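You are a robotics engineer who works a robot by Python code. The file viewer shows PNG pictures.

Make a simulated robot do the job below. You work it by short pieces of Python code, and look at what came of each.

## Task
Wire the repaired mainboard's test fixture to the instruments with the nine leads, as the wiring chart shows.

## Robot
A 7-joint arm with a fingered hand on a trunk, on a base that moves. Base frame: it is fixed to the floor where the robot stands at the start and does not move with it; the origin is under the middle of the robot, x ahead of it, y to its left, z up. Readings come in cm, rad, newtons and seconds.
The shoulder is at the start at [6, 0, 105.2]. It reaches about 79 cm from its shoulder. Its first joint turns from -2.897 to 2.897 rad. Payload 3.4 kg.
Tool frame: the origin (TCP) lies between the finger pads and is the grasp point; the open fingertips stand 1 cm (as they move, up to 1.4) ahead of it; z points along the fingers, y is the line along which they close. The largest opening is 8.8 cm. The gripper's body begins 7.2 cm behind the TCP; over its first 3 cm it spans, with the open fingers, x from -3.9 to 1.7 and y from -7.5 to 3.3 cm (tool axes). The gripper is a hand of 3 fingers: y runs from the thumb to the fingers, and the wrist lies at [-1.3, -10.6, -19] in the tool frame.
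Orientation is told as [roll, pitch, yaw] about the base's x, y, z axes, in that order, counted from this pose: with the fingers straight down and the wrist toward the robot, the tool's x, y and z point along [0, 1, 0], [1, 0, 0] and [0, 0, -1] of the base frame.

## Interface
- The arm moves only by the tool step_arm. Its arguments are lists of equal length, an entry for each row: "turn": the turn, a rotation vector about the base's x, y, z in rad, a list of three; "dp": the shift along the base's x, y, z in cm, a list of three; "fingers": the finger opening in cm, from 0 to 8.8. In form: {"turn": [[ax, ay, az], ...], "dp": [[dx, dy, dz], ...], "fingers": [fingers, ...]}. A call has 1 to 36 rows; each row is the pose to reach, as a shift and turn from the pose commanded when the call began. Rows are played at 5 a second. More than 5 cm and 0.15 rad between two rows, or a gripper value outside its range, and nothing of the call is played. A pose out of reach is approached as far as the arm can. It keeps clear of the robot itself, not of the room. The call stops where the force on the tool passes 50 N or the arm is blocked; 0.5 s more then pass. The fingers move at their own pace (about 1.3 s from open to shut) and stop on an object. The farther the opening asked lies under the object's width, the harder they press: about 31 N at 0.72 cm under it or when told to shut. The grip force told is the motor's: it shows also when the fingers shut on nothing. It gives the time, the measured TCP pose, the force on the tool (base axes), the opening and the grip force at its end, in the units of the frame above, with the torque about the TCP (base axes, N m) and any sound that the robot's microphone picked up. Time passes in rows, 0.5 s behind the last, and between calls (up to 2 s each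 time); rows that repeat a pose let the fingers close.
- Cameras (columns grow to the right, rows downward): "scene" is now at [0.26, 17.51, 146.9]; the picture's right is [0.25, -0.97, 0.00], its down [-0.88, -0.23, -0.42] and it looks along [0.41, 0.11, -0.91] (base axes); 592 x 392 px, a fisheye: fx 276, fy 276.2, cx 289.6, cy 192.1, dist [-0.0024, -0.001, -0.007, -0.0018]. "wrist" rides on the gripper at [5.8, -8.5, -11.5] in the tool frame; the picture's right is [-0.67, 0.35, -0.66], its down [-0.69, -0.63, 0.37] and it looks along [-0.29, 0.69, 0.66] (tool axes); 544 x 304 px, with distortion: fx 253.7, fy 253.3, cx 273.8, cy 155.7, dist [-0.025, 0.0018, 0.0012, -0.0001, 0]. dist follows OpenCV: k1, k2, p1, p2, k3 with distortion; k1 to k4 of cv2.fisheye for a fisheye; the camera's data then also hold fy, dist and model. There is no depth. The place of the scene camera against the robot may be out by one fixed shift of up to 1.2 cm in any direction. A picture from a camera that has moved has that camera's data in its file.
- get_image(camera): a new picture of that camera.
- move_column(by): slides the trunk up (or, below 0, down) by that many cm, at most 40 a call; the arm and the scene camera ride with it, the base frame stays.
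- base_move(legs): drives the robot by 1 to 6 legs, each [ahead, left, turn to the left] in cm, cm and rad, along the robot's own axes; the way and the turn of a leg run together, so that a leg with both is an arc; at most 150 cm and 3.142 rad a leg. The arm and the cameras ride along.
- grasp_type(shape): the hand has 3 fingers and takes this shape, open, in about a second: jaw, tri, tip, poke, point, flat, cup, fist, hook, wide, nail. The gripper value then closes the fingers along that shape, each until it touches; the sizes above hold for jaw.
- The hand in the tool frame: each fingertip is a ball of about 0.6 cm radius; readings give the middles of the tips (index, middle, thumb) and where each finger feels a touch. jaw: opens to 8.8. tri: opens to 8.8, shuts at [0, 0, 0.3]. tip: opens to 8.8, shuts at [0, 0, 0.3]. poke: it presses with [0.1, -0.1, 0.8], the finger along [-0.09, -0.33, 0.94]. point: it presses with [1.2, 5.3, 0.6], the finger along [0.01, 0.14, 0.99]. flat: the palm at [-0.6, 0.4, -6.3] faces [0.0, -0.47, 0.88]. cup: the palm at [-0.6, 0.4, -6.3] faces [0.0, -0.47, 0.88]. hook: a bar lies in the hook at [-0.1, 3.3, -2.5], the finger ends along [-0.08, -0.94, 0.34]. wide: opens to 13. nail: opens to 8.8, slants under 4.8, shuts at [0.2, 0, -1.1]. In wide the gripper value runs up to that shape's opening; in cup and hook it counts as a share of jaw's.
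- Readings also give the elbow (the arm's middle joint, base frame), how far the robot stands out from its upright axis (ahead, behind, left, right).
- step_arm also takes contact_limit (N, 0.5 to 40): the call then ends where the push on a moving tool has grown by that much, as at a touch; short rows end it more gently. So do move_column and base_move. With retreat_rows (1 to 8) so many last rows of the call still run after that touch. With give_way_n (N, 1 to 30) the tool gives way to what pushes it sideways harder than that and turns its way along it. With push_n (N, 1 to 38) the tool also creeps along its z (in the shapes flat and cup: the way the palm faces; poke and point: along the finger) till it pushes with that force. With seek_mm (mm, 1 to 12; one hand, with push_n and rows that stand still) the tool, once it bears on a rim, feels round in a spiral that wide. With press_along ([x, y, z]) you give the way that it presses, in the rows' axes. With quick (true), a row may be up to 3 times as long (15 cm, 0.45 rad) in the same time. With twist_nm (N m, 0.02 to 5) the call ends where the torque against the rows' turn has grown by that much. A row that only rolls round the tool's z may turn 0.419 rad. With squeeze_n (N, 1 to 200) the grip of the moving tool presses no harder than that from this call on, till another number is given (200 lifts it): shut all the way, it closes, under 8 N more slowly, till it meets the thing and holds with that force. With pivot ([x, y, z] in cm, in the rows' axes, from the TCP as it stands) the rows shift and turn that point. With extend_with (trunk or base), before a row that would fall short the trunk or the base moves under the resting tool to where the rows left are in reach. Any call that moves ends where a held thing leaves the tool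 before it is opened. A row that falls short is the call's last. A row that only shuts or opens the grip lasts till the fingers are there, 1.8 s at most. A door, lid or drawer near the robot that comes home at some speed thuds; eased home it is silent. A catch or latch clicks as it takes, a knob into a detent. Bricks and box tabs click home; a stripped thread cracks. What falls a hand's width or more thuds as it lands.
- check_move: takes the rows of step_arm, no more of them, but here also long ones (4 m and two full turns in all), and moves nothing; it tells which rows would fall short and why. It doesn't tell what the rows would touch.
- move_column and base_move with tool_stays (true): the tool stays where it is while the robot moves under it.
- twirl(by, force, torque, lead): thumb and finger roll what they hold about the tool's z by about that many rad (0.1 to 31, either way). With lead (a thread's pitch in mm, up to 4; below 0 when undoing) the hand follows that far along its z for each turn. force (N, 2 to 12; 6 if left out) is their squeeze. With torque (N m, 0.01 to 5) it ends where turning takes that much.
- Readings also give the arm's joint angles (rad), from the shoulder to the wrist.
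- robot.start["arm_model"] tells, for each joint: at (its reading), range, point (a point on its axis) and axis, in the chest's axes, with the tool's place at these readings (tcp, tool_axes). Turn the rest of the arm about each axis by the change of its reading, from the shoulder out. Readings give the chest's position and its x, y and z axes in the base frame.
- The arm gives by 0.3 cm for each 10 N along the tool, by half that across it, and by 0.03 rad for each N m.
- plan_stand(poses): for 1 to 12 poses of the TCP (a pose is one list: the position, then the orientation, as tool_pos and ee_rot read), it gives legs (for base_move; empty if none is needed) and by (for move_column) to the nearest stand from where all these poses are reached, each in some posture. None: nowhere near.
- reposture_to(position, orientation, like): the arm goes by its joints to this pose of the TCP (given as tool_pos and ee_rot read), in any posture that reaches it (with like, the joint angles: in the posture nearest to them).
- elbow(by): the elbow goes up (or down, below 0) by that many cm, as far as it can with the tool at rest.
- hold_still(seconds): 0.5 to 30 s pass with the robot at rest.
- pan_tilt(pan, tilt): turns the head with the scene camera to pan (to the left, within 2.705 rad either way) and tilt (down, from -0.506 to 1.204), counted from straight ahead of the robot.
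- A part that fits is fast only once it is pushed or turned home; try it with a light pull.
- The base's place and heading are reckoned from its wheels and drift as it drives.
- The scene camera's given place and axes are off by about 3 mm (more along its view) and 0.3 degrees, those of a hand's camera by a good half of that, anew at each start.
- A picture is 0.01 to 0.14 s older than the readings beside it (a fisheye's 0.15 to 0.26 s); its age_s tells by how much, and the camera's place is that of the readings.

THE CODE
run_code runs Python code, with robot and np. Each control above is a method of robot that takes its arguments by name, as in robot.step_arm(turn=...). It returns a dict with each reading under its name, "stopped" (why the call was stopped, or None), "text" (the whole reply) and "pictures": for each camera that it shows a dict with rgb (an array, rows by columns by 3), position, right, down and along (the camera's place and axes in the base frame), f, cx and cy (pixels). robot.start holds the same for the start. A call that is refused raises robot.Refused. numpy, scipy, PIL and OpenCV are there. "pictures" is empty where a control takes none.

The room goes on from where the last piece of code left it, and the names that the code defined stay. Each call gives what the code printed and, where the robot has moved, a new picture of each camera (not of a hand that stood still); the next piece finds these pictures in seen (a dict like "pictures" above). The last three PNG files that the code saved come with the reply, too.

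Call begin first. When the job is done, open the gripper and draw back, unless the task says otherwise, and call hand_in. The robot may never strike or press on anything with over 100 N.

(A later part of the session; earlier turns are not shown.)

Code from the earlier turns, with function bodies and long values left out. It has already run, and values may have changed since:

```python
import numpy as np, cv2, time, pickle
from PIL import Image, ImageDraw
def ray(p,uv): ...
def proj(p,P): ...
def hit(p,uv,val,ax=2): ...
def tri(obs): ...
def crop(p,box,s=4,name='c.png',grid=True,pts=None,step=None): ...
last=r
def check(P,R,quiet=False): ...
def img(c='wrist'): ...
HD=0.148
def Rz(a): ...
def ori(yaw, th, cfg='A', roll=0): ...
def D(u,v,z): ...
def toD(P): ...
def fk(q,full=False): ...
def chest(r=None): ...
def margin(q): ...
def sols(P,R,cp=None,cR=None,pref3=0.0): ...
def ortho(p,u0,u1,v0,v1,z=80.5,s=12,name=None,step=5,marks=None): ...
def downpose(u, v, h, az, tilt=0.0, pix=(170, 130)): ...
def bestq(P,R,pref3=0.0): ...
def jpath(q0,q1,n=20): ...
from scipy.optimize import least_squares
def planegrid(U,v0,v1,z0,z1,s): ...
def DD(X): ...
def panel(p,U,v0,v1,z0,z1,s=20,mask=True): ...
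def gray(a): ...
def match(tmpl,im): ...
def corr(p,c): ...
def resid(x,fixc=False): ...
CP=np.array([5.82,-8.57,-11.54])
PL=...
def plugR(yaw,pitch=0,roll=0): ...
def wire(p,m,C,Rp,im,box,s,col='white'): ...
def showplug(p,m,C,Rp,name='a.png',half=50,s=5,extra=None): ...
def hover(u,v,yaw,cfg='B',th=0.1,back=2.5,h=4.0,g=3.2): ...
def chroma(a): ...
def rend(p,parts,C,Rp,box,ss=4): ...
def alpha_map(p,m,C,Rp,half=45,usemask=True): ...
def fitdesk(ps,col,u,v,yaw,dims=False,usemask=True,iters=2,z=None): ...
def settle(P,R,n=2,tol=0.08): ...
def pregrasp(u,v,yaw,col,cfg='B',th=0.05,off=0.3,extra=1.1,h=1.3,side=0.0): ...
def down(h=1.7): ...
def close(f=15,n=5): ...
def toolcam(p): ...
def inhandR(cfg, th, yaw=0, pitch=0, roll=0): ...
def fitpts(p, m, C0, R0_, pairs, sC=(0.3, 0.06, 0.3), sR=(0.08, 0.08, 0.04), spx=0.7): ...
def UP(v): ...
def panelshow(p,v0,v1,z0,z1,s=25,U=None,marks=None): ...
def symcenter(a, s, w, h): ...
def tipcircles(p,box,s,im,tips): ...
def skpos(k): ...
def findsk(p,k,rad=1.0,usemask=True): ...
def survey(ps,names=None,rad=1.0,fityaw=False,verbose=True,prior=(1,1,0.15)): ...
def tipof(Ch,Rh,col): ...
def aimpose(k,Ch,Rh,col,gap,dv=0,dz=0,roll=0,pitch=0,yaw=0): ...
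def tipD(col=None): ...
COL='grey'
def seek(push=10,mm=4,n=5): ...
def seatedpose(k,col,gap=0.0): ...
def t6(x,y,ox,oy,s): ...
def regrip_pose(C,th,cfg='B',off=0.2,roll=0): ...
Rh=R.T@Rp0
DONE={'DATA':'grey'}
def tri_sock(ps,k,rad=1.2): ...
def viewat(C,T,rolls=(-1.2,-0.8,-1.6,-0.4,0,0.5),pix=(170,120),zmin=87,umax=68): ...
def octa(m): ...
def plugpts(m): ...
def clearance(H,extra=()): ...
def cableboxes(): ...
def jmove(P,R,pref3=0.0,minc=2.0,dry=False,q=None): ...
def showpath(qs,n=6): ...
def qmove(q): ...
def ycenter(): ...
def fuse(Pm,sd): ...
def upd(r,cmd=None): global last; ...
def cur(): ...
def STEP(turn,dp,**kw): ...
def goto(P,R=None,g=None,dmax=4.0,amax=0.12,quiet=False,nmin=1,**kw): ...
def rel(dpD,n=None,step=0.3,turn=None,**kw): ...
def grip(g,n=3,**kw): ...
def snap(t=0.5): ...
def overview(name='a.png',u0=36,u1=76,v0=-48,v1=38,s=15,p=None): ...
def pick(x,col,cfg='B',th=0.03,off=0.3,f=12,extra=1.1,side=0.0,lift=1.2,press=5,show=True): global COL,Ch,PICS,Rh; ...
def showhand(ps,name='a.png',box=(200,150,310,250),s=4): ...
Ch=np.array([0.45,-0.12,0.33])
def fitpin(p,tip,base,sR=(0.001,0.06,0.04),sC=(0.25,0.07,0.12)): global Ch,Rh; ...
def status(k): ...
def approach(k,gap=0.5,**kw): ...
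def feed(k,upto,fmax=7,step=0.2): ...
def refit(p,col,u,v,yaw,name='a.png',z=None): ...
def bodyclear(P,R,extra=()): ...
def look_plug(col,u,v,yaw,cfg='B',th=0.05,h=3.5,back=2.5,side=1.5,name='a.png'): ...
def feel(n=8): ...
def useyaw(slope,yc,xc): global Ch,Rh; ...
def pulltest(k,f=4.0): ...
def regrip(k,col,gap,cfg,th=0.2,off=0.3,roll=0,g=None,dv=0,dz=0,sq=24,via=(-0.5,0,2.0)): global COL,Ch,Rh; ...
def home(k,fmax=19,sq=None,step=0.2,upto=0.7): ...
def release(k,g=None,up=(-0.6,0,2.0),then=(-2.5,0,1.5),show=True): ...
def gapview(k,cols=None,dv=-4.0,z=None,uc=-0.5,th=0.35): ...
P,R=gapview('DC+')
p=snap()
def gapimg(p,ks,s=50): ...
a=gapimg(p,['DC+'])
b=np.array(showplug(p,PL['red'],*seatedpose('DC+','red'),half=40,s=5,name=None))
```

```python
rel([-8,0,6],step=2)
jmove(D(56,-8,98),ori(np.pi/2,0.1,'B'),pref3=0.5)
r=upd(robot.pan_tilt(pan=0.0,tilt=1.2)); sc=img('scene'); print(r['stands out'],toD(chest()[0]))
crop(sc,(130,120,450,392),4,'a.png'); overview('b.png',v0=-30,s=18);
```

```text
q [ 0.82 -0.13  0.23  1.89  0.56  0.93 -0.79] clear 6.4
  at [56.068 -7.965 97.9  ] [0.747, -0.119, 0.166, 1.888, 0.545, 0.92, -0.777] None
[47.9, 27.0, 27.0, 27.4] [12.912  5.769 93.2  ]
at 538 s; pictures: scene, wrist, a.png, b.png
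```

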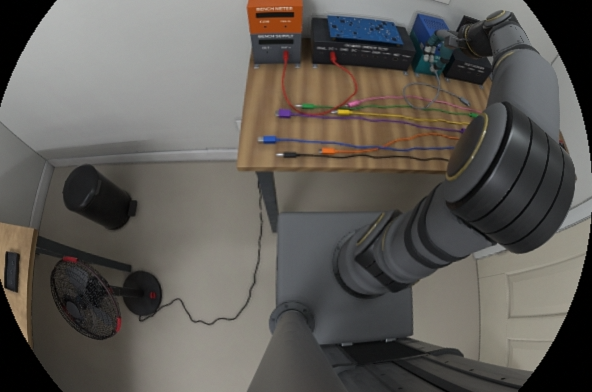

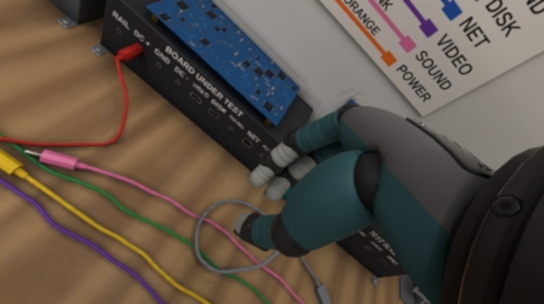

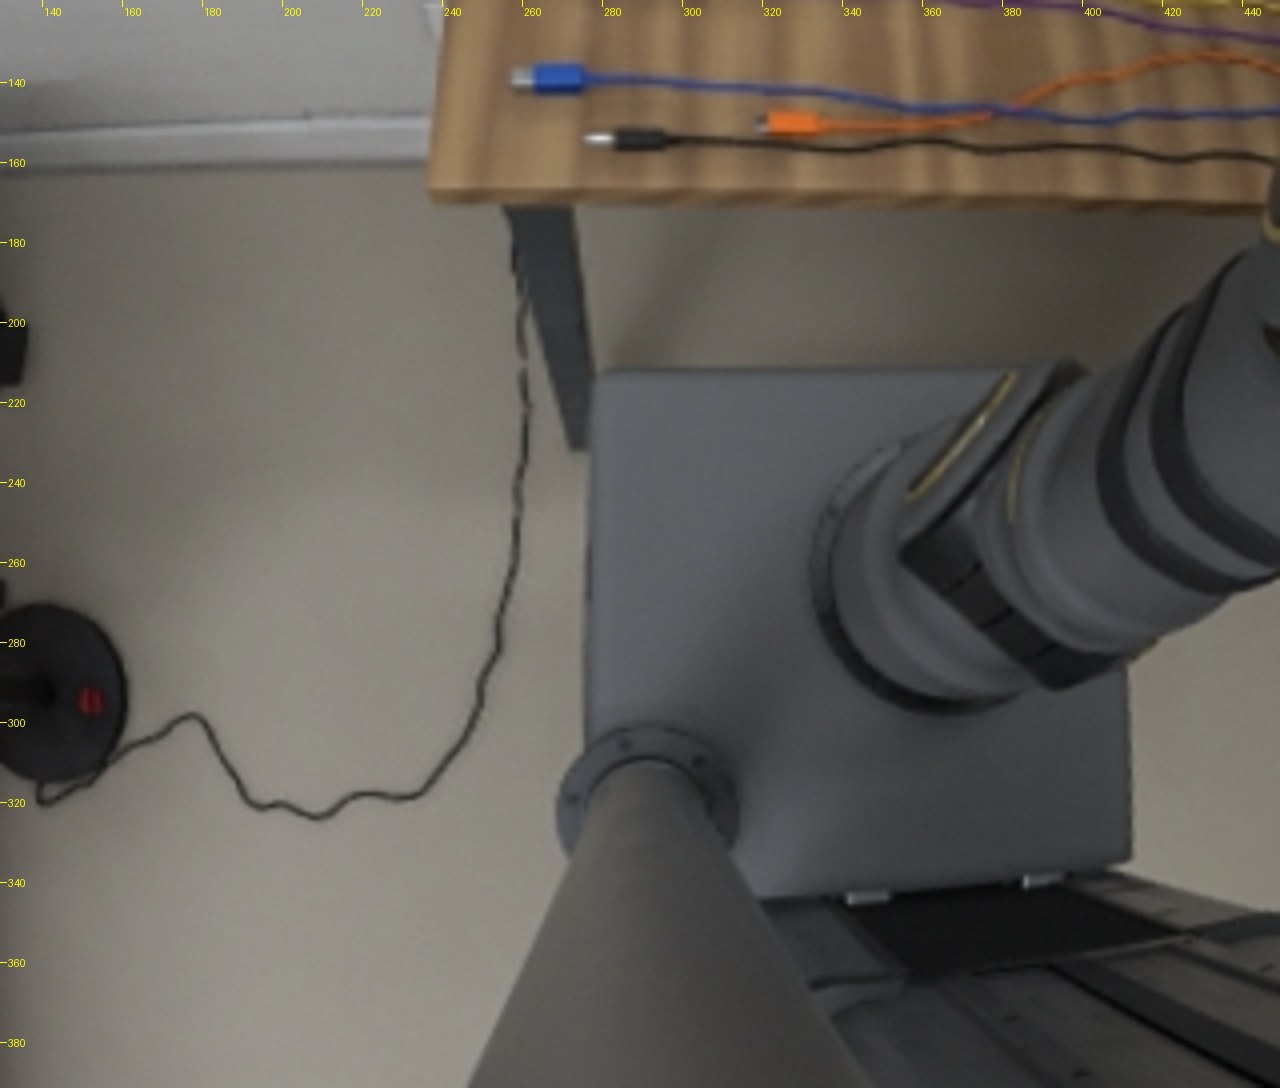

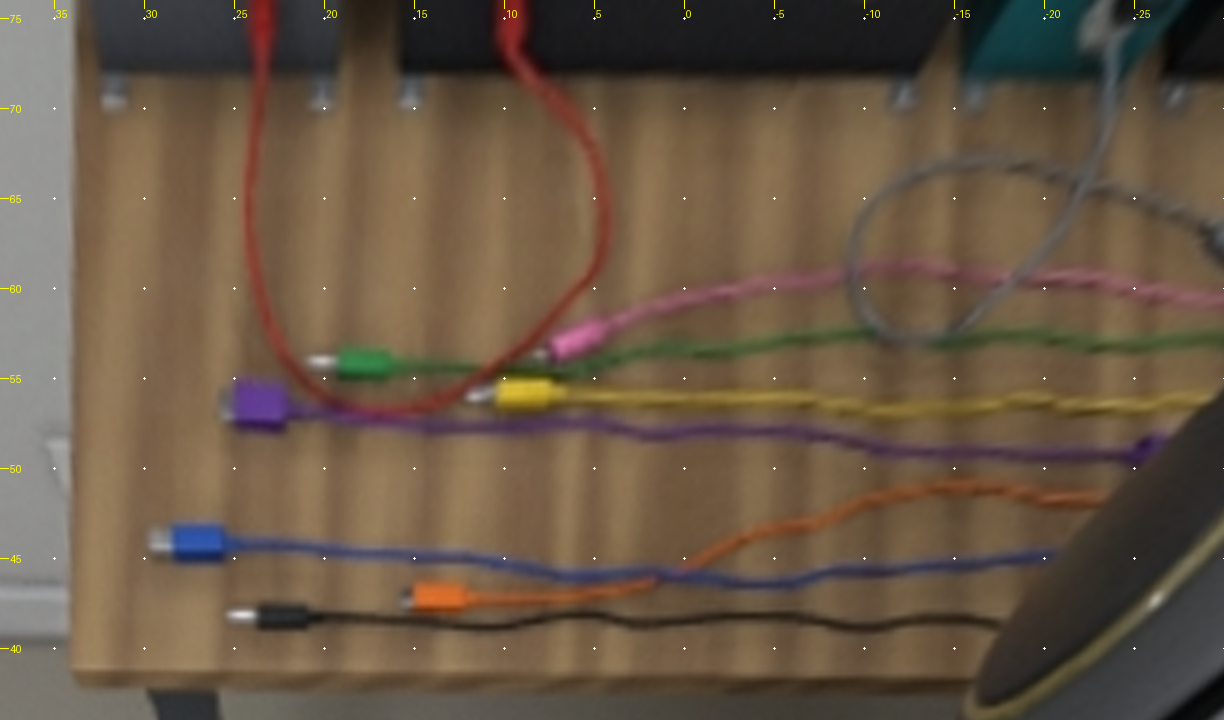

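```python
cp,cR=chest()
for z in (55,60,62,65,68):
    print(z,np.round(toD(hit(sc,[(366,264),(278.5,212),(412,334),(345,212)],z)),1).tolist())
print('leg foot',toD(hit(sc,[(272,231.5),(278,231.5)],0)),'cord',toD(hit(sc,[(260,220),(257,265),(250,292)],0)),'edge',toD(hit(sc,[(237,166),(350,167)],80.2)))
print(toD(cp+cR@np.array([6.07,0,0])))
```

```text
55 [[21.2, -1.0, 55.0], [37.5, 24.8, 55.0], [-1.5, -14.9, 55.0], [37.4, 4.5, 55.0]]
60 [[20.7, 0.5, 60.0], [36.0, 24.6, 60.0], [-0.6, -12.6, 60.0], [35.8, 5.6, 60.0]]
62 [[20.5, 1.0, 62.0], [35.3, 24.5, 62.0], [-0.2, -11.7, 62.0], [35.2, 6.0, 62.0]]
65 [[20.2, 1.9, 65.0], [34.4, 24.4, 65.0], [0.3, -10.3, 65.0], [34.3, 6.7, 65.0]]
68 [[19.9, 2.7, 68.0], [33.5, 24.3, 68.0], [0.9, -8.9, 68.0], [33.4, 7.3, 68.0]]
leg foot [[44.246 30.229  0.   ]
 [44.255 27.226  0.   ]] cord [[50.2   36.429  0.   ]
 [27.302 37.352  0.   ]
 [13.922 40.53   0.   ]] edge [[40.392 33.206 80.2  ]
 [40.112  7.962 80.2  ]]
[18.982  5.758 93.203]
at 538 s; pictures: none, as the robot has not moved
```

```python
ZD=80.03
for c in ('red','black','yellow','green','pink'): PL[c].update(W=1.28,H=1.12,L=2.72)
def plugpts(m):
    L,W,H=m['L']/2,m['W']/2,m['H']/2
    sec=[(W,0),(W/2,H),(-W/2,H),(-W,0),(-W/2,-H),(W/2,-H)] if m['hexa'] else [(W,H),(-W,H),(-W,-H),(W,-H)]
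    body=np.array([(x,y,z) for x in (-L,L) for y,z in sec])
    ts=[(m['TW']/2*a,m['TH']/2*b) for a,b in ((1,1),(-1,1),(-1,-1),(1,-1))] if not m['hexa'] else [(m['TW']/2*np.cos(t),m['TW']/2*np.sin(t)) for t in np.arange(6)*np.pi/3]
    tong=np.array([(x,y,z) for x in (L,L+m['TL']) for y,z in ts])
    rel_=np.array([(x,r*np.cos(t),r*np.sin(t)) for x,r in ((-L,0.34),(-L-0.85,0.26)) for t in np.arange(8)*np.pi/4])
    return body,tong,rel_
upd(robot.pan_tilt(pan=-0.3,tilt=0.9))
jmove(D(44,-26,93),ori(-np.pi/2,0.03,'A'),pref3=0.0)
x,p=look_plug('black',41.4,-26.7,-np.pi/2,'A',th=0.03,side=1.0)
```

```text
q [ 1.15  0.06  0.    1.85  0.68  1.03 -1.46] clear 8.0
  at [ 43.877 -25.924  92.92 ] [0.986, 0.063, -0.171, 1.848, 0.698, 1.031, -1.475] None
clear 9.2
fit [ 42.105 -27.176  -1.549] 0.046 [1.073, 0.248, -0.211, 1.901, 0.838, 0.953, -1.773]
at 546 s; pictures: scene, wrist, a.png
```

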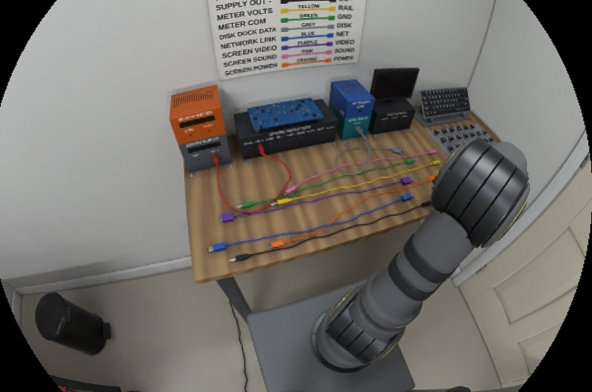

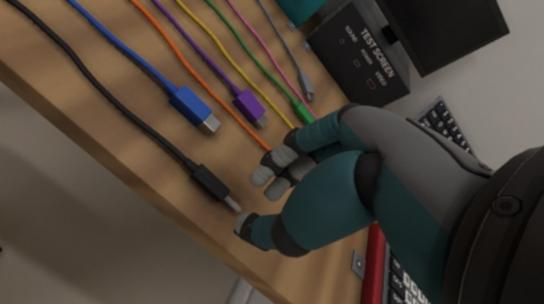

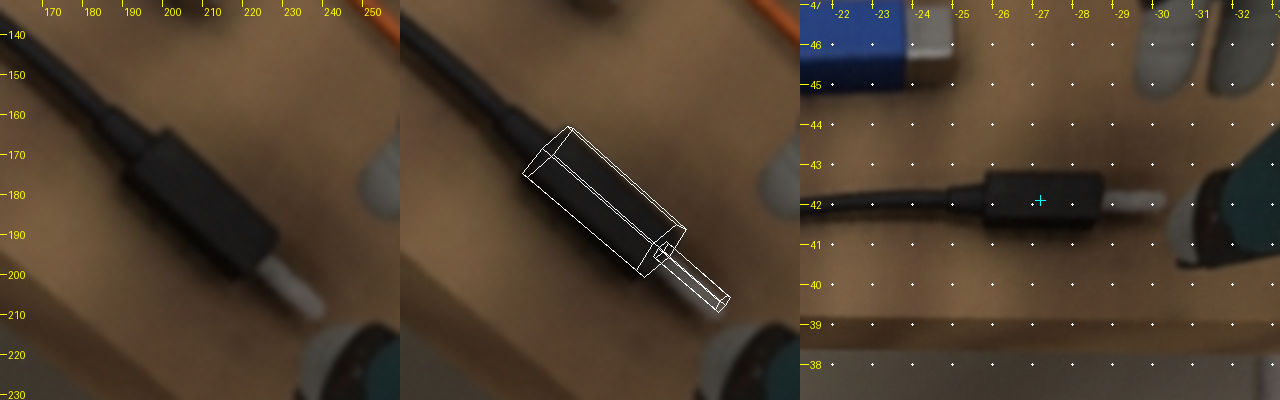

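```python
x=np.array([41.97,-27.22,-1.565])
pc=pick(x,'black','A',th=0.02,off=0.25,extra=1.0,press=5,lift=1.5,show=False)
snap(3); s_,yc,xc,T=feel(6); useyaw(s_,yc,xc); showhand(PICS[1:]+[snap()],box=(215,160,295,235),s=5)
```

```text
t 548.3 pos [59.76, -16.49, 82.16] rot [-0.02, 0.001, 0.156] F [-0.1, 0.7, -0.3] T [-0.03, 0.01, 0.02] w 2.37 gf 0.1 stop None
    joint angles: [1.047, 0.241, -0.182, 2.002, 0.897, 0.864, -1.827]
    joints allow a turn about the tool's z of: [0.698, -2.618]
down: z 81.0 [None, None, [0.24, -2.08, 0.96]] True
pressed z 81.0 [0.04, -0.63, 3.54] [None, None, [0.34, -2.0, 1.04]]
shut w 0.68 12.2 [-0.96, 0.05, 4.69] [[0.65, 0.51, 0.49], [-0.8, 0.52, 0.34], [-0.03, -0.9, 0.45]] [[0.67, 0.92, 0.49], [-0.75, 0.91, 0.32], [-0.05, -1.14, 0.33]]
by desk fit [-0.18   0.104  0.459]
lifted w 0.58 12.1 [[0.74, 0.49, 0.38], [-0.79, 0.55, 0.45], [-0.05, -0.71, 0.34]] [[0.67, 0.92, 0.49], [-0.75, 0.91, 0.32], [-0.05, -1.14, 0.33]] None
feel [[0.8, 0.59, 0.41], [-0.81, 0.53, 0.38], [-0.0, -0.8, 0.4]] dy/dx 0.039 yc -0.12 gap 1.35
tip in tool [-3.137 -0.242  0.518]
at 563 s; pictures: scene, wrist, a.png
```

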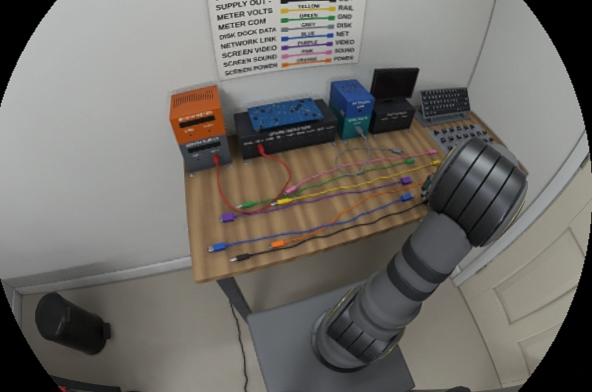

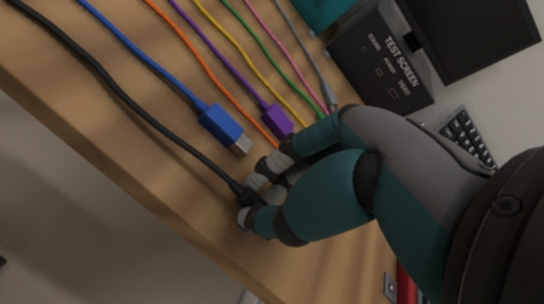

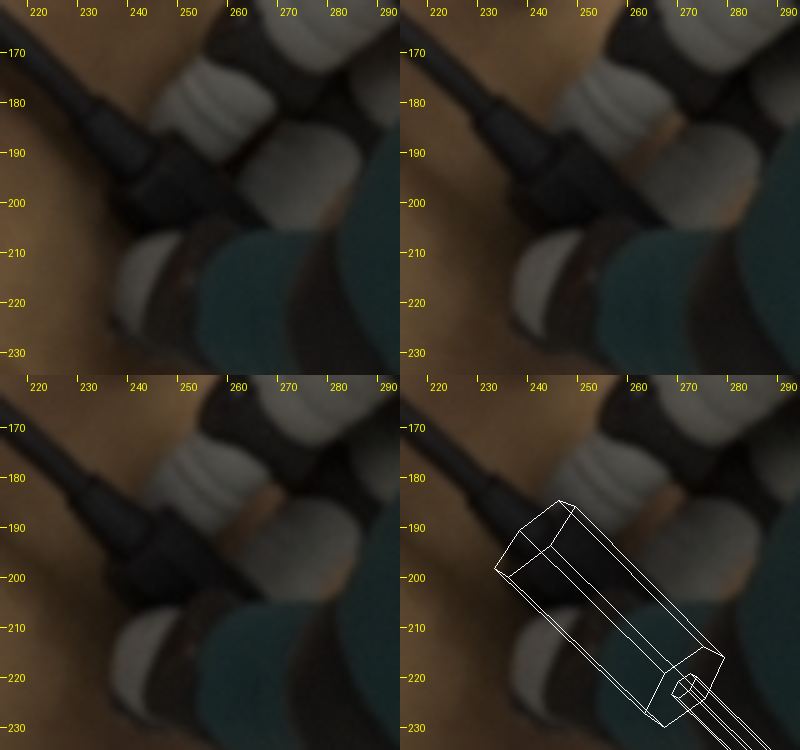

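```python
goto(D(43,-19,92),ori(-1.3,0.02,'A'),dmax=1.2,amax=0.08,quiet=True)
goto(D(50,-3,100),ori(-0.8,0.02,'A'),dmax=1.2,amax=0.08,quiet=True); c=snap()
goto(D(62,4.6,94),ori(0,0.02,'A'),dmax=1.2,amax=0.08)
P,R=aimpose('DC-',Ch,Rh,COL,3.0,dz=0.5); goto(P,R,dmax=1.0); b=snap()
s_,yc,xc,T=feel(6); useyaw(s_,yc,xc)
survey([c],['RAIL','GND','DC-','VIDEO','DISK','SOUND'],rad=0.8)
pts=proj(b,DD([skpos(k) for k in ('DC-','VIDEO','GND')]))
a1=np.array(crop(b,(190,120,370,304),3,None,pts=pts)); a2=np.array(crop(img('scene'),(190,130,400,268),4,None))
Image.fromarray(np.hstack([a1,a2])).save('a.png')
```

```text
at [62.    4.57 93.79] q [0.45, 0.461, 0.269, 1.309, 0.515, 1.522, -1.838] F [ 0.2 -0.2  0.6] w 0.41
at [65.91  4.77 85.59] q [0.398, 0.698, 0.267, 1.208, 0.464, 1.41, -1.915] F [ 0.3 -0.  -0.5] w 0.4
feel [[0.75, 0.49, 0.4], [-0.76, 0.49, 0.4], [-0.03, -0.82, 0.38]] dy/dx -0.002 yc -0.17 gap 1.31
tip in tool [-3.139 -0.158  0.518]
   0 RAIL [-0.03 -0.26] 0.93 [ 0. -0.]
survey shift [-0.286 -0.194 -0.01   0.   ] 1
at 582 s; pictures: scene, wrist, a.png
```

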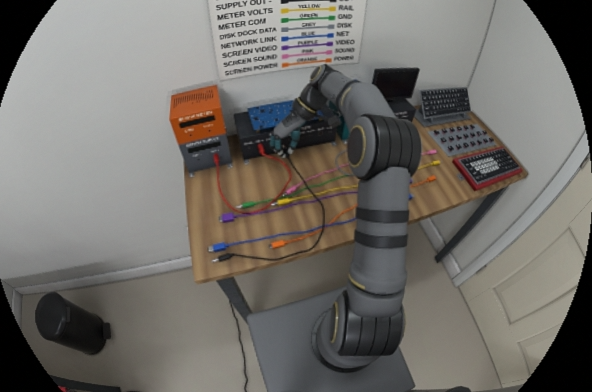

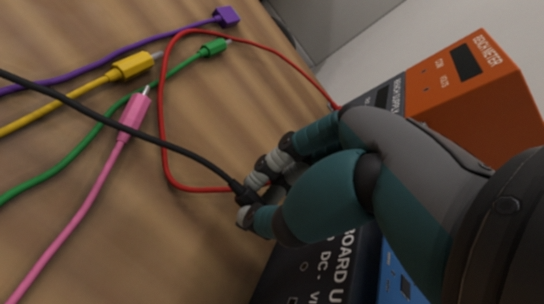

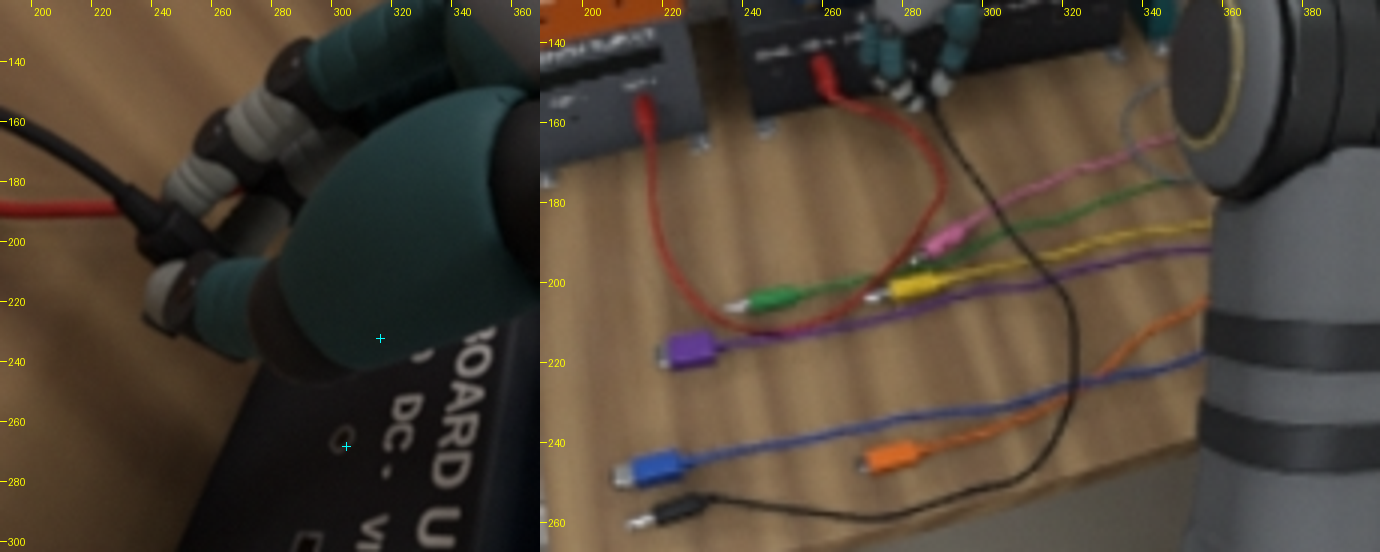

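```python
def enter(k,depth=0.9,push=6,**kw):
    p=approach(k,**kw)
    t,F=feed(k,depth,fmax=4.5,step=0.2)
    if t[0]<0.35:
        print('face contact, seek'); rel([-0.12,0,0],n=1); r=seek(push,5); t,F=status(k)
    return t
t=enter('DC-',dv=0.08,dz=0.03)
```

```text
in,left,up [-0.52  0.09  0.04] F [ 0.  -0.  -0.4] T [-0.01  0.   -0.01] w 0.53 touch [[0.89, 0.45, 0.38], [-0.57, 0.57, 0.31], [-0.05, -0.86, 0.31]]  
  in,left,up [-0.29  0.09 -0.  ] F [-0.3  0.1 -1.3] T [ 0.03 -0.    0.01] w 0.53 touch [[0.79, 0.48, 0.37], [-0.67, 0.52, 0.42], [0.1, -0.79, 0.41]]  
  in,left,up [-0.13  0.07 -0.06] F [-0.9  0.1 -0.7] T [ 0.04 -0.02 -0.01] w 0.53 touch [[0.83, 0.48, 0.45], [-0.71, 0.46, 0.36], [0.01, -0.84, 0.36]]  
  in,left,up [ 0.08  0.06 -0.02] F [-0.9 -1.2  0.5] T [ 0.01 -0.    0.  ] w 0.54 touch [[0.8, 0.6, 0.42], [-0.69, 0.44, 0.44], [0.04, -0.89, 0.37]]  
  in,left,up [ 0.25  0.04 -0.02] F [-0.8 -0.9 -0.8] T [-0.02  0.02 -0.04] w 0.53 touch [[0.82, 0.51, 0.39], [-0.7, 0.46, 0.38], [0.04, -0.8, 0.46]]  
  in,left,up [ 0.43  0.03 -0.06] F [-2.8 -0.5  0.4] T [-0.01 -0.03 -0.06] w 0.54 touch [[0.85, 0.6, 0.41], [-0.77, 0.44, 0.45], [-0.05, -0.89, 0.42]]  
  in,left,up [ 0.54  0.13 -0.08] F [-5.4  0.2 -0.3] T [-0.01  0.01 -0.01] w 0.53 touch [[0.83, 0.63, 0.34], [-0.77, 0.43, 0.34], [0.1, -0.8, 0.41]]
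at 594 s; pictures: scene, wrist
```

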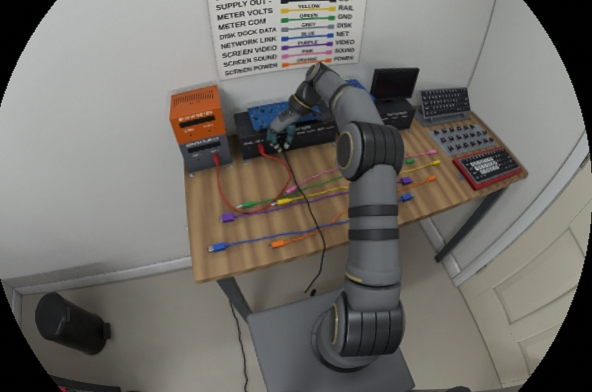

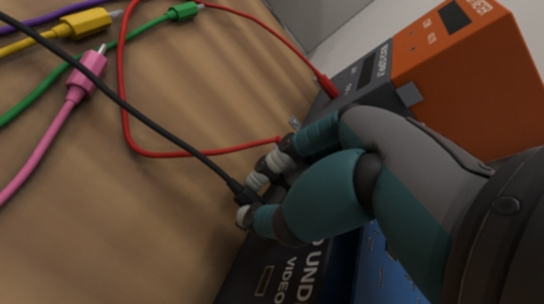

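```python
rel([0.1,-0.15,0],n=2); status('DC-')
t,F=feed('DC-',1.0,fmax=7.5,step=0.2)
```

```text
in,left,up [ 0.6  -0.06 -0.12] F [-2.6  1.   0.6] T [0.02 0.01 0.  ] w 0.53 touch [[0.81, 0.49, 0.39], [-0.72, 0.51, 0.39], [0.07, -0.79, 0.4]]  
  in,left,up [ 0.82 -0.07 -0.17] F [-4.2  0.3  0.9] T [ 0.    0.   -0.02] w 0.53 touch [[0.85, 0.49, 0.45], [-0.7, 0.5, 0.39], [0.0, -0.9, 0.38]]  
  in,left,up [ 0.93 -0.01 -0.13] F [-7.7  0.1  0.2] T [0.   0.03 0.02] w 0.53 touch [[0.77, 0.52, 0.36], [-0.72, 0.5, 0.38], [-0.06, -0.83, 0.44]]
at 599 s; pictures: scene, wrist
```

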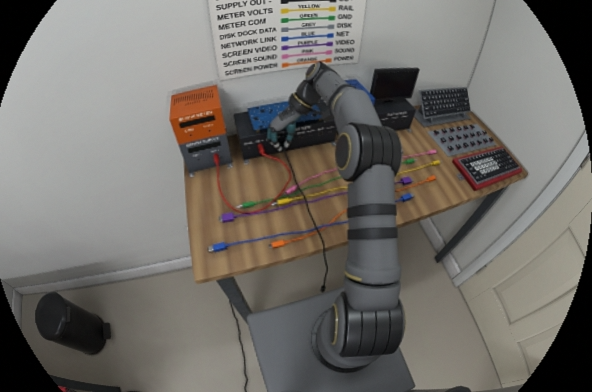

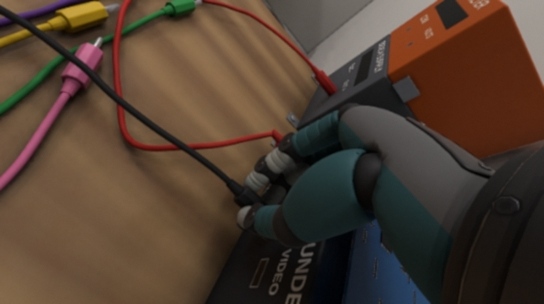

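```python
def relax(k):
    for i in range(3):
        F=np.array(last['contact_force'])@Rz(HD)
        if abs(F[0])<2: break
        rel([F[0]*0.03,0,0],n=2)
    return status(k)[0]
t=relax('DC-'); gap=PL[COL]['TL']-t[0]+0.05
grip(2.0,4)
regrip('DC-','black',gap,'A',th=0.2,via=None,dv=0.0,dz=0.0)
ok=home('DC-')
```

```text
in,left,up [ 0.7 -0.1 -0.1] F [-1.2 -0.4  0.7] T [ 0.01 -0.03  0.05] w 0.53 touch [[0.81, 0.49, 0.38], [-0.65, 0.51, 0.31], [-0.11, -0.85, 0.32]]  
Ch [-0.253 -0.074  0.382]
  in,left,up [ 0.65 -0.    0.  ] F [ 1.6 -1.3  0.1] T [-0.02  0.    0.  ] w 0.47 touch [[0.8, 0.61, 0.34], [-0.84, 0.6, 0.36], [0.03, -0.7, 0.34]]  
  in,left,up [ 0.8  -0.04 -0.  ] F [-2.  -0.9  0. ] T [0.   0.02 0.  ] w 0.48 touch [[0.89, 0.68, 0.32], [-0.88, 0.61, 0.42], [-0.04, -0.69, 0.3]]  
  in,left,up [ 0.73 -0.   -0.02] F [-8.9  1.   0.1] T [0.03 0.04 0.13] w 0.6 touch [[0.49, 0.73, 0.34], [-1.0, 0.55, 0.24], [-0.04, -0.56, 0.33]]  
  in,left,up [ 0.73  0.06 -0.02] F [-13.2   1.4   0. ] T [ 0.01 -0.01  0.19] w 0.65 touch [[0.27, 0.73, 0.25], [-1.11, 0.57, 0.29], [0.06, -0.68, 0.3]]  
  in,left,up [0.77 0.05 0.04] F [-15.7   1.3  -0.2] T [-0.02  0.01  0.18] w 0.69 touch [[0.33, 0.7, 0.2], [-1.19, 0.54, 0.28], [0.02, -0.74, 0.3]]  
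  in,left,up [1.45 0.05 0.05] F [-6.1  0.2  1.9] T [ 0.01 -0.01 -0.01] w 0.46 touch [[1.33, 0.52, 0.28], [-1.25, 0.54, 0.63], [0.4, -0.84, 0.4]]  
  in,left,up [ 1.47 -0.09  0.06] F [-12.7   1.6   1.8] T [0.02 0.07 0.23] w 0.63 touch [[0.28, 0.6, 0.31], [-1.17, 0.5, 0.6], [0.39, -0.62, 0.23]]  
  in,left,up [ 1.6  -0.11  0.17] F [-13.8   0.1   1.5] T [0.03 0.04 0.03] w 0.54 touch [[0.33, 0.64, 0.27], [-0.47, 0.6, 0.5], [0.55, -0.68, 0.36]]  
  in,left,up [ 1.78 -0.13  0.14] F [-11.7  -0.2   2.4] T [0.01 0.01 0.07] w 0.58 touch [[0.4, 0.69, 0.47], [-0.7, 0.55, 0.4], [0.36, -0.6, 0.33]] snap 
SNAP
at 614 s; pictures: scene, wrist
```

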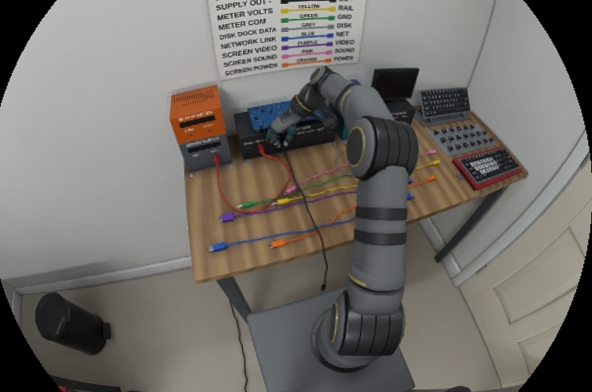

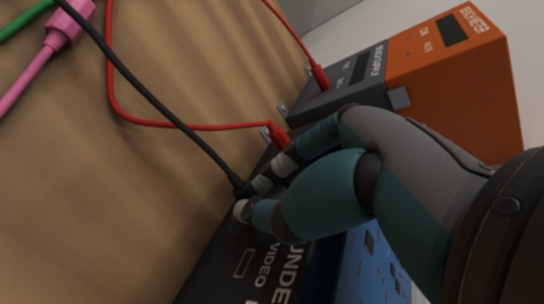

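```python
pulltest('DC-'); p=release('DC-',then=(-3,-1.5,4))
sc=img('scene'); crop(sc,(230,130,390,310),5,'b.png');
```

```text
in,left,up [ 1.44 -0.02  0.07] F [ 4.1 -1.6  3.9] T [-0.04 -0.09 -0.01] w 0.58 touch [[0.29, 0.58, 0.42], [-0.67, 0.48, 0.41], [0.2, -0.59, 0.27]]  
  in,left,up [ 1.52 -0.05  0.05] F [-0.1 -0.8  0.7] T [-0.02 -0.03  0.03] w 2.13 touch None
at 625 s; pictures: scene, wrist, a.png, b.png
```

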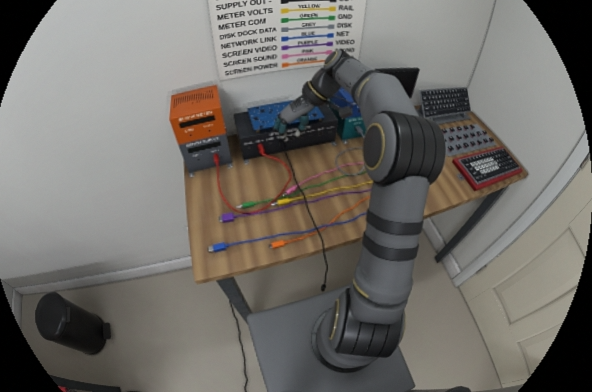

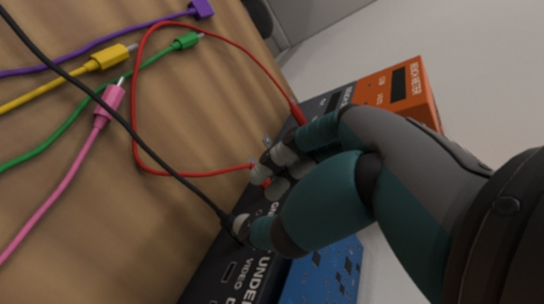

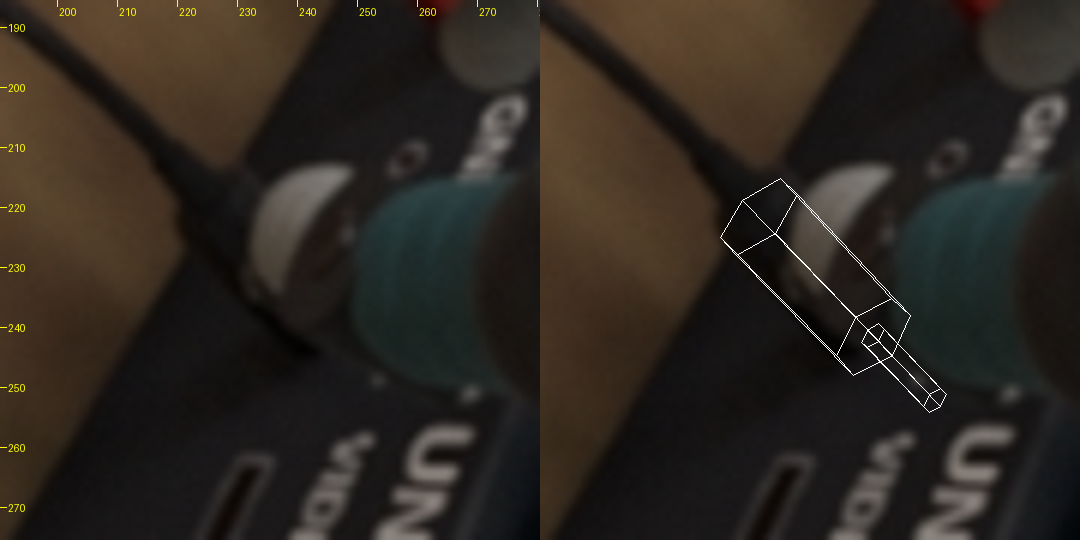

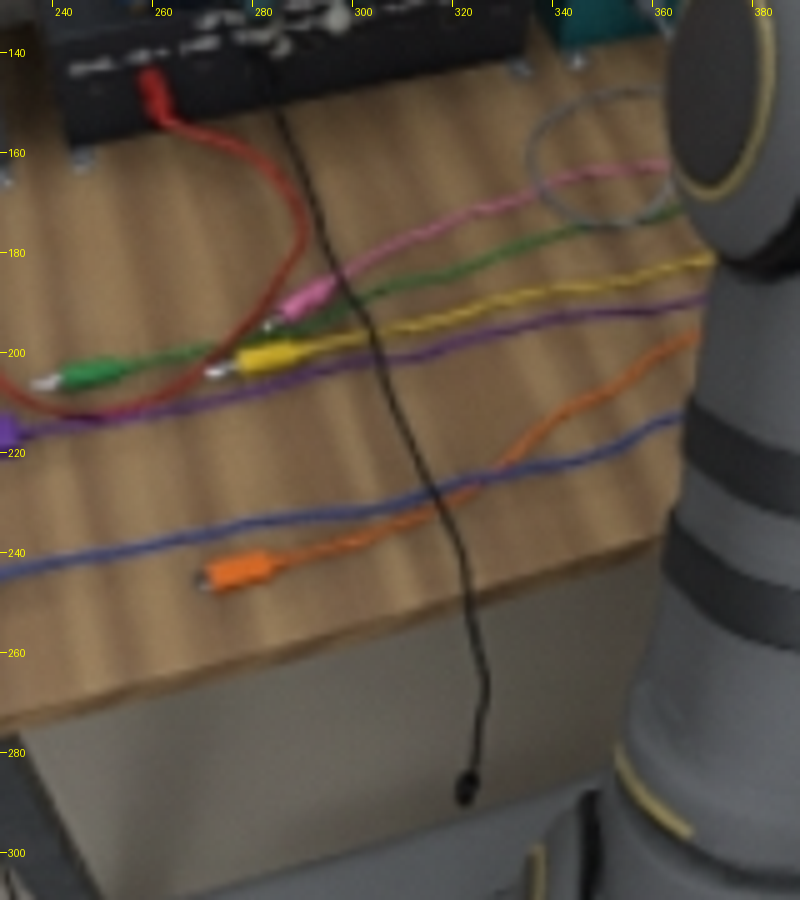

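```python
rel([-6,0,5],step=2)
for yaw,cfg in ((0,'A'),(0,'B'),(-0.4,'A')):
    for th in (0.0,0.3):
        S=sols(D(38,3.5,80),ori(yaw,th,cfg)); print(yaw,cfg,th,[(np.round(q,2).tolist(),round(margin(q),2)) for q in S[:2]])
upd(robot.grasp_type(shape='tip')); grip(2.5)
R=ori(0,0.1,'A')
print(check(D(42,3,88),R,quiet=True)['text'])
goto(D(50,3,92),R); goto(D(42,1,87),R,dmax=2); e1=snap()
goto(D(40,6,84.5),R,dmax=2); e2=snap()
Image.fromarray(np.vstack([np.array(crop(q,(0,40,400,304),2,None)) for q in (e1,e2)])).save('a.png')
```

```text
0 A 0.0 [([0.56, -0.11, 0.0, 2.51, 0.58, 1.19, -2.48], np.float64(0.05)), ([0.56, -0.11, 0.0, 2.51, -2.56, -1.19, 0.66], np.float64(0.05))]
0 A 0.3 []
0 B 0.0 []
0 B 0.3 []
-0.4 A 0.0 []
-0.4 A 0.3 []
every row is in reach
fingertips at the last pose, as now bent (base frame): [[55.0, 14.8, 87.6], [55.6, 12.8, 92.0], [55.5, 11.2, 87.7]]
at [49.81  2.86 91.91] q [0.679, -0.026, 0.255, 1.984, 0.637, 1.428, -2.206] F [0.2 0.2 0.6] w 2.43
at [41.9   1.04 87.03] q [0.745, -0.168, 0.141, 2.297, 0.604, 1.398, -2.445] F [0.3 0.1 0.7] w 2.43
at [40.02  5.83 84.51] q [0.679, -0.283, 0.192, 2.489, 0.682, 1.283, -2.423] F [ 0.3 -0.2  0.4] w 2.43
at 635 s; pictures: scene, wrist, a.png
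```

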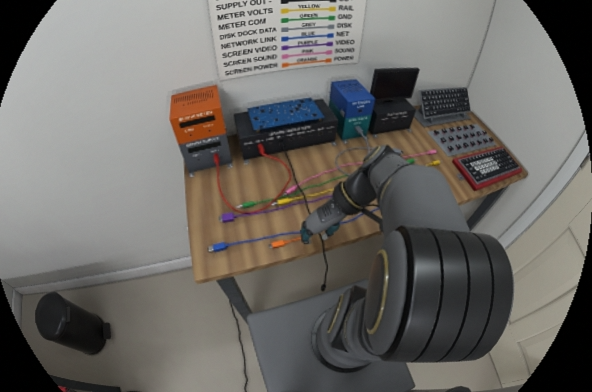

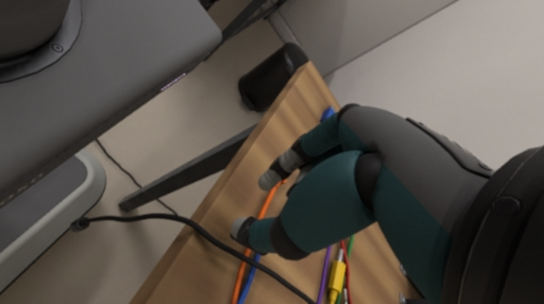

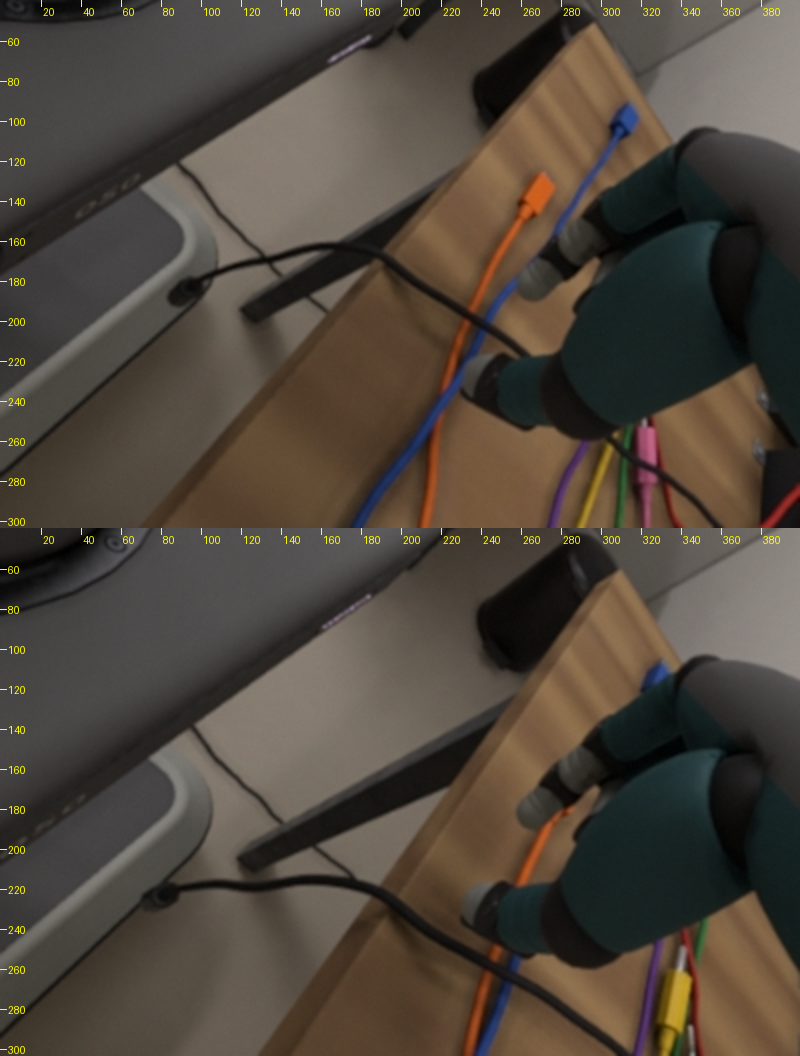

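```python
def tricurve(pa,A,pb,B):
    B=np.array(B,float); t=np.linspace(0,len(B)-1,300); from scipy.interpolate import CubicSpline
    Bs=CubicSpline(np.arange(len(B)),B)(t); rb=ray(pb,Bs); out=[]
    for a in A:
        ra=ray(pa,a)[0]; n=np.cross(ra,np.array(pb['position'])-pa['position']); n/=np.linalg.norm(n)
        i=np.argmin(np.abs(rb@n)); X,e=tri([(pa,a),(pb,Bs[i])]); out.append(toD(X)); print(np.round(a),np.round(toD(X),2),np.abs(e).max(),i)
    return np.array(out)
A=[(x/2-.5,y/2+40-.5) for x,y in ((197,285),(250,262),(320,246),(360,250),(390,263),(430,289),(470,314),(515,346))]
B=[(x/2-.5,(y-528)/2+40-.5) for x,y in ((170,891),(215,886),(265,886),(320,881),(365,887),(400,907),(440,938),(480,965),(530,992),(580,1022),(625,1052))]
cv=tricurve(e1,A,e2,B)
```

```text
[ 98. 182.] [35.16  3.98 65.08] 0.2 2
[124. 170.] [35.88  3.35 73.49] 0.1 38
[160. 162.] [37.07  3.64 78.33] 0.2 84
[180. 164.] [38.2   4.19 79.31] 0.1 116
[194. 171.] [39.21  3.97 80.51] 0.0 148
[214. 184.] [40.65  3.39 82.07] 0.1 187
[234. 196.] [42.27  3.34 82.82] 0.0 222
[257. 212.] [44.65  3.7  82.93] 0.1 254
at 635 s; pictures: none, as the robot has not moved
```

```python
rel([3,-2,2.5],step=1.5)
upd(robot.grasp_type(shape='tri')); grip(2.4)
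R=ori(0,0.0,'A')
goto(D(43.2,3.5,85.5),R,dmax=1.5,quiet=True); e3=snap()
goto(D(43.2,3.5,82.7),R,dmax=0.6,contact_limit=3); e4=snap()
ims=[np.array(crop(q,(150,120,350,304),3,None,pts=proj(q,DD(cv)))) for q in (e3,e4)]
Image.fromarray(np.hstack(ims)).save('a.png')
```

```text
at [43.22  3.53 82.64] q [0.667, -0.021, 0.204, 2.304, 0.606, 1.248, -2.351] F [-1.1 -0.1  0.2] w 2.37
at 642 s; pictures: scene, wrist, a.png
```

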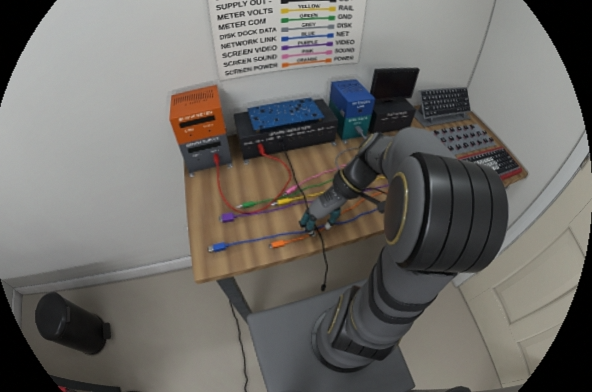

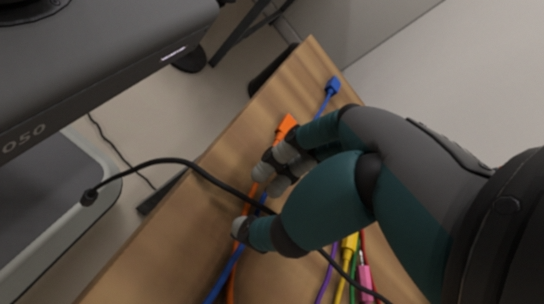

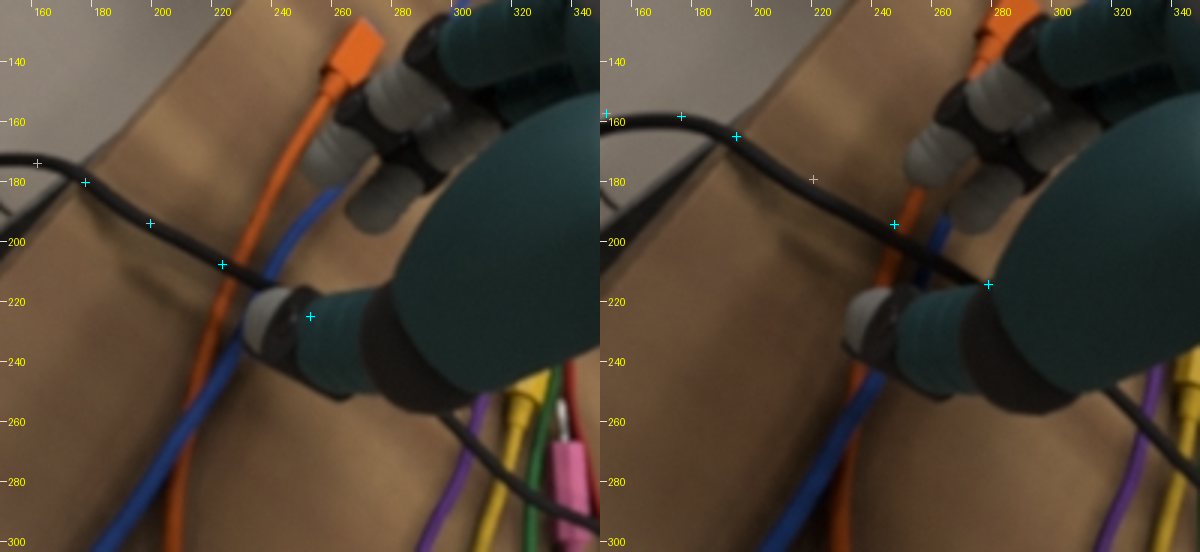

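```python
from scipy.interpolate import CubicSpline
def curvedist(p,B,X):
    B=np.array(B,float); Bs=CubicSpline(np.arange(len(B)),B)(np.linspace(0,len(B)-1,400)); uv=proj(p,DD(X))[0]
    i=np.argmin(np.linalg.norm(Bs-uv,axis=1)); i=min(max(i,1),398); t=Bs[i+1]-Bs[i-1]; t/=np.linalg.norm(t); d=uv-Bs[i]; return d[0]*t[1]-d[1]*t[0]
C3=[t6(x,y,150,120,3) for x,y in ((10,160),(60,168),(100,187),(150,218),(200,245),(250,272),(272,285))]
C4=[t6(x-600,y,150,120,3) for x,y in ((660,120),(700,122),(740,141),(800,185),(860,220),(920,250),(980,284))]
for u in (40.5,42,43.2,44):
    S=least_squares(lambda y:[curvedist(q,c,[u,y[0],y[1]]) for q,c in ((e1,A),(e2,B),(e3,C3),(e4,C4))],[3.8,82.2],diff_step=1e-3); print(u,S.x,np.round(S.fun,1))
```

```text
40.5 [ 3.985 80.784] [-1.3  1.2 -1.9  1.5]
42 [ 3.617 82.037] [-1.2  1.  -2.8  2.5]
43.2 [ 3.641 82.562] [-0.6  0.7 -2.5  2.1]
44 [ 4.134 81.883] [-1.2  2.5  2.7  0.4]
at 642 s; pictures: none, as the robot has not moved
```

```python
goto(D(43.2,3.9,82.1),R,dmax=0.4,contact_limit=3); e5=snap()
r=grip(0.0,5,squeeze_n=10); e6=snap(); print(last['gripper_width'],last['gripper_force'],last.get('touch'),last['fingertips'])
r=rel([0,0,2],step=0.5,contact_limit=4); e7=snap(); print(last['gripper_width'],last['gripper_force'],last.get('touch'),last['fingertips'])
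ims=[np.array(crop(q,(190,130,330,270),3,None)) for q in (e5,e6,e7)]
Image.fromarray(np.hstack(ims)).save('a.png')
```

```text
at [43.2   3.87 82.12] q [0.66, -0.016, 0.208, 2.32, 0.614, 1.225, -2.356] F [-0.4  0.4 -0.2] w 2.37
0.0 10.1 None [[0.59, -0.07, 0.19], [-0.56, 0.58, 0.45], [0.08, -0.31, 0.34]]
0.0 10.1 None [[0.59, -0.07, 0.19], [-0.47, 0.51, 0.44], [0.15, -0.32, 0.32]]
at 649 s; pictures: scene, wrist, a.png
```

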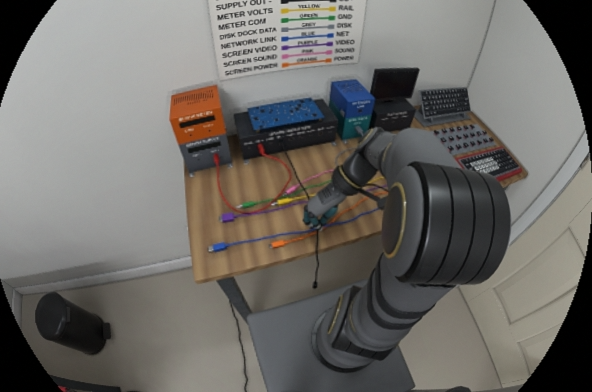

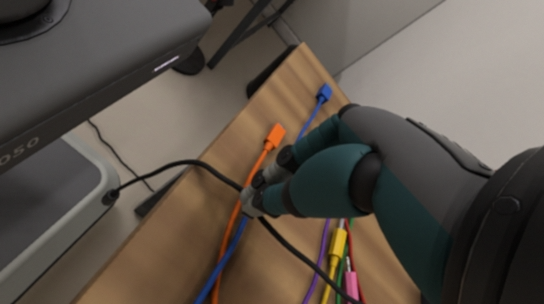

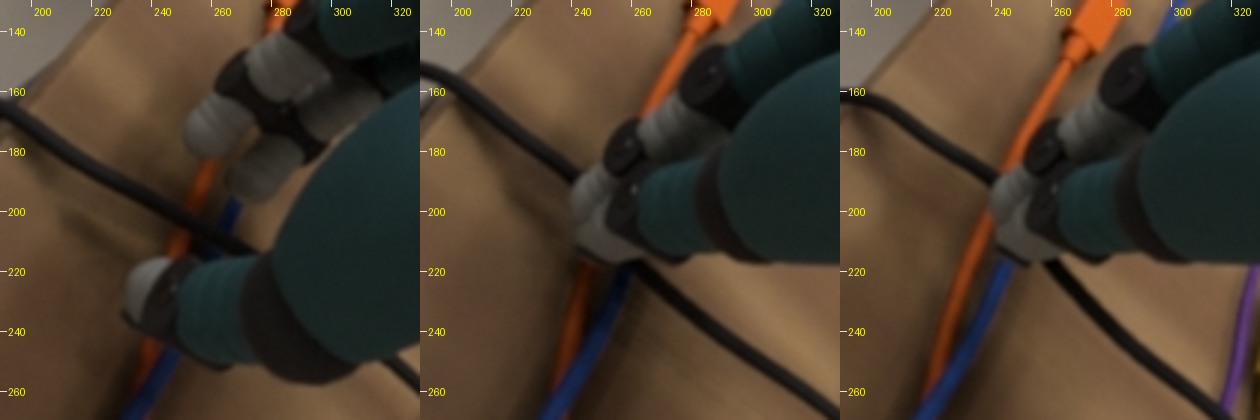

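```python
goto(D(43.5,4.2,89),R,dmax=0.8,contact_limit=4); e8=snap(); print(last.get('touch'))
crop(img('scene'),(230,130,390,310),5,'b.png');
```

```text
at [43.5   4.1  88.93] q [0.651, -0.145, 0.194, 2.208, 0.607, 1.436, -2.225] F [ 0.2  0.4 -0.5] w 0.0
None
at 652 s; pictures: scene, wrist, b.png
```

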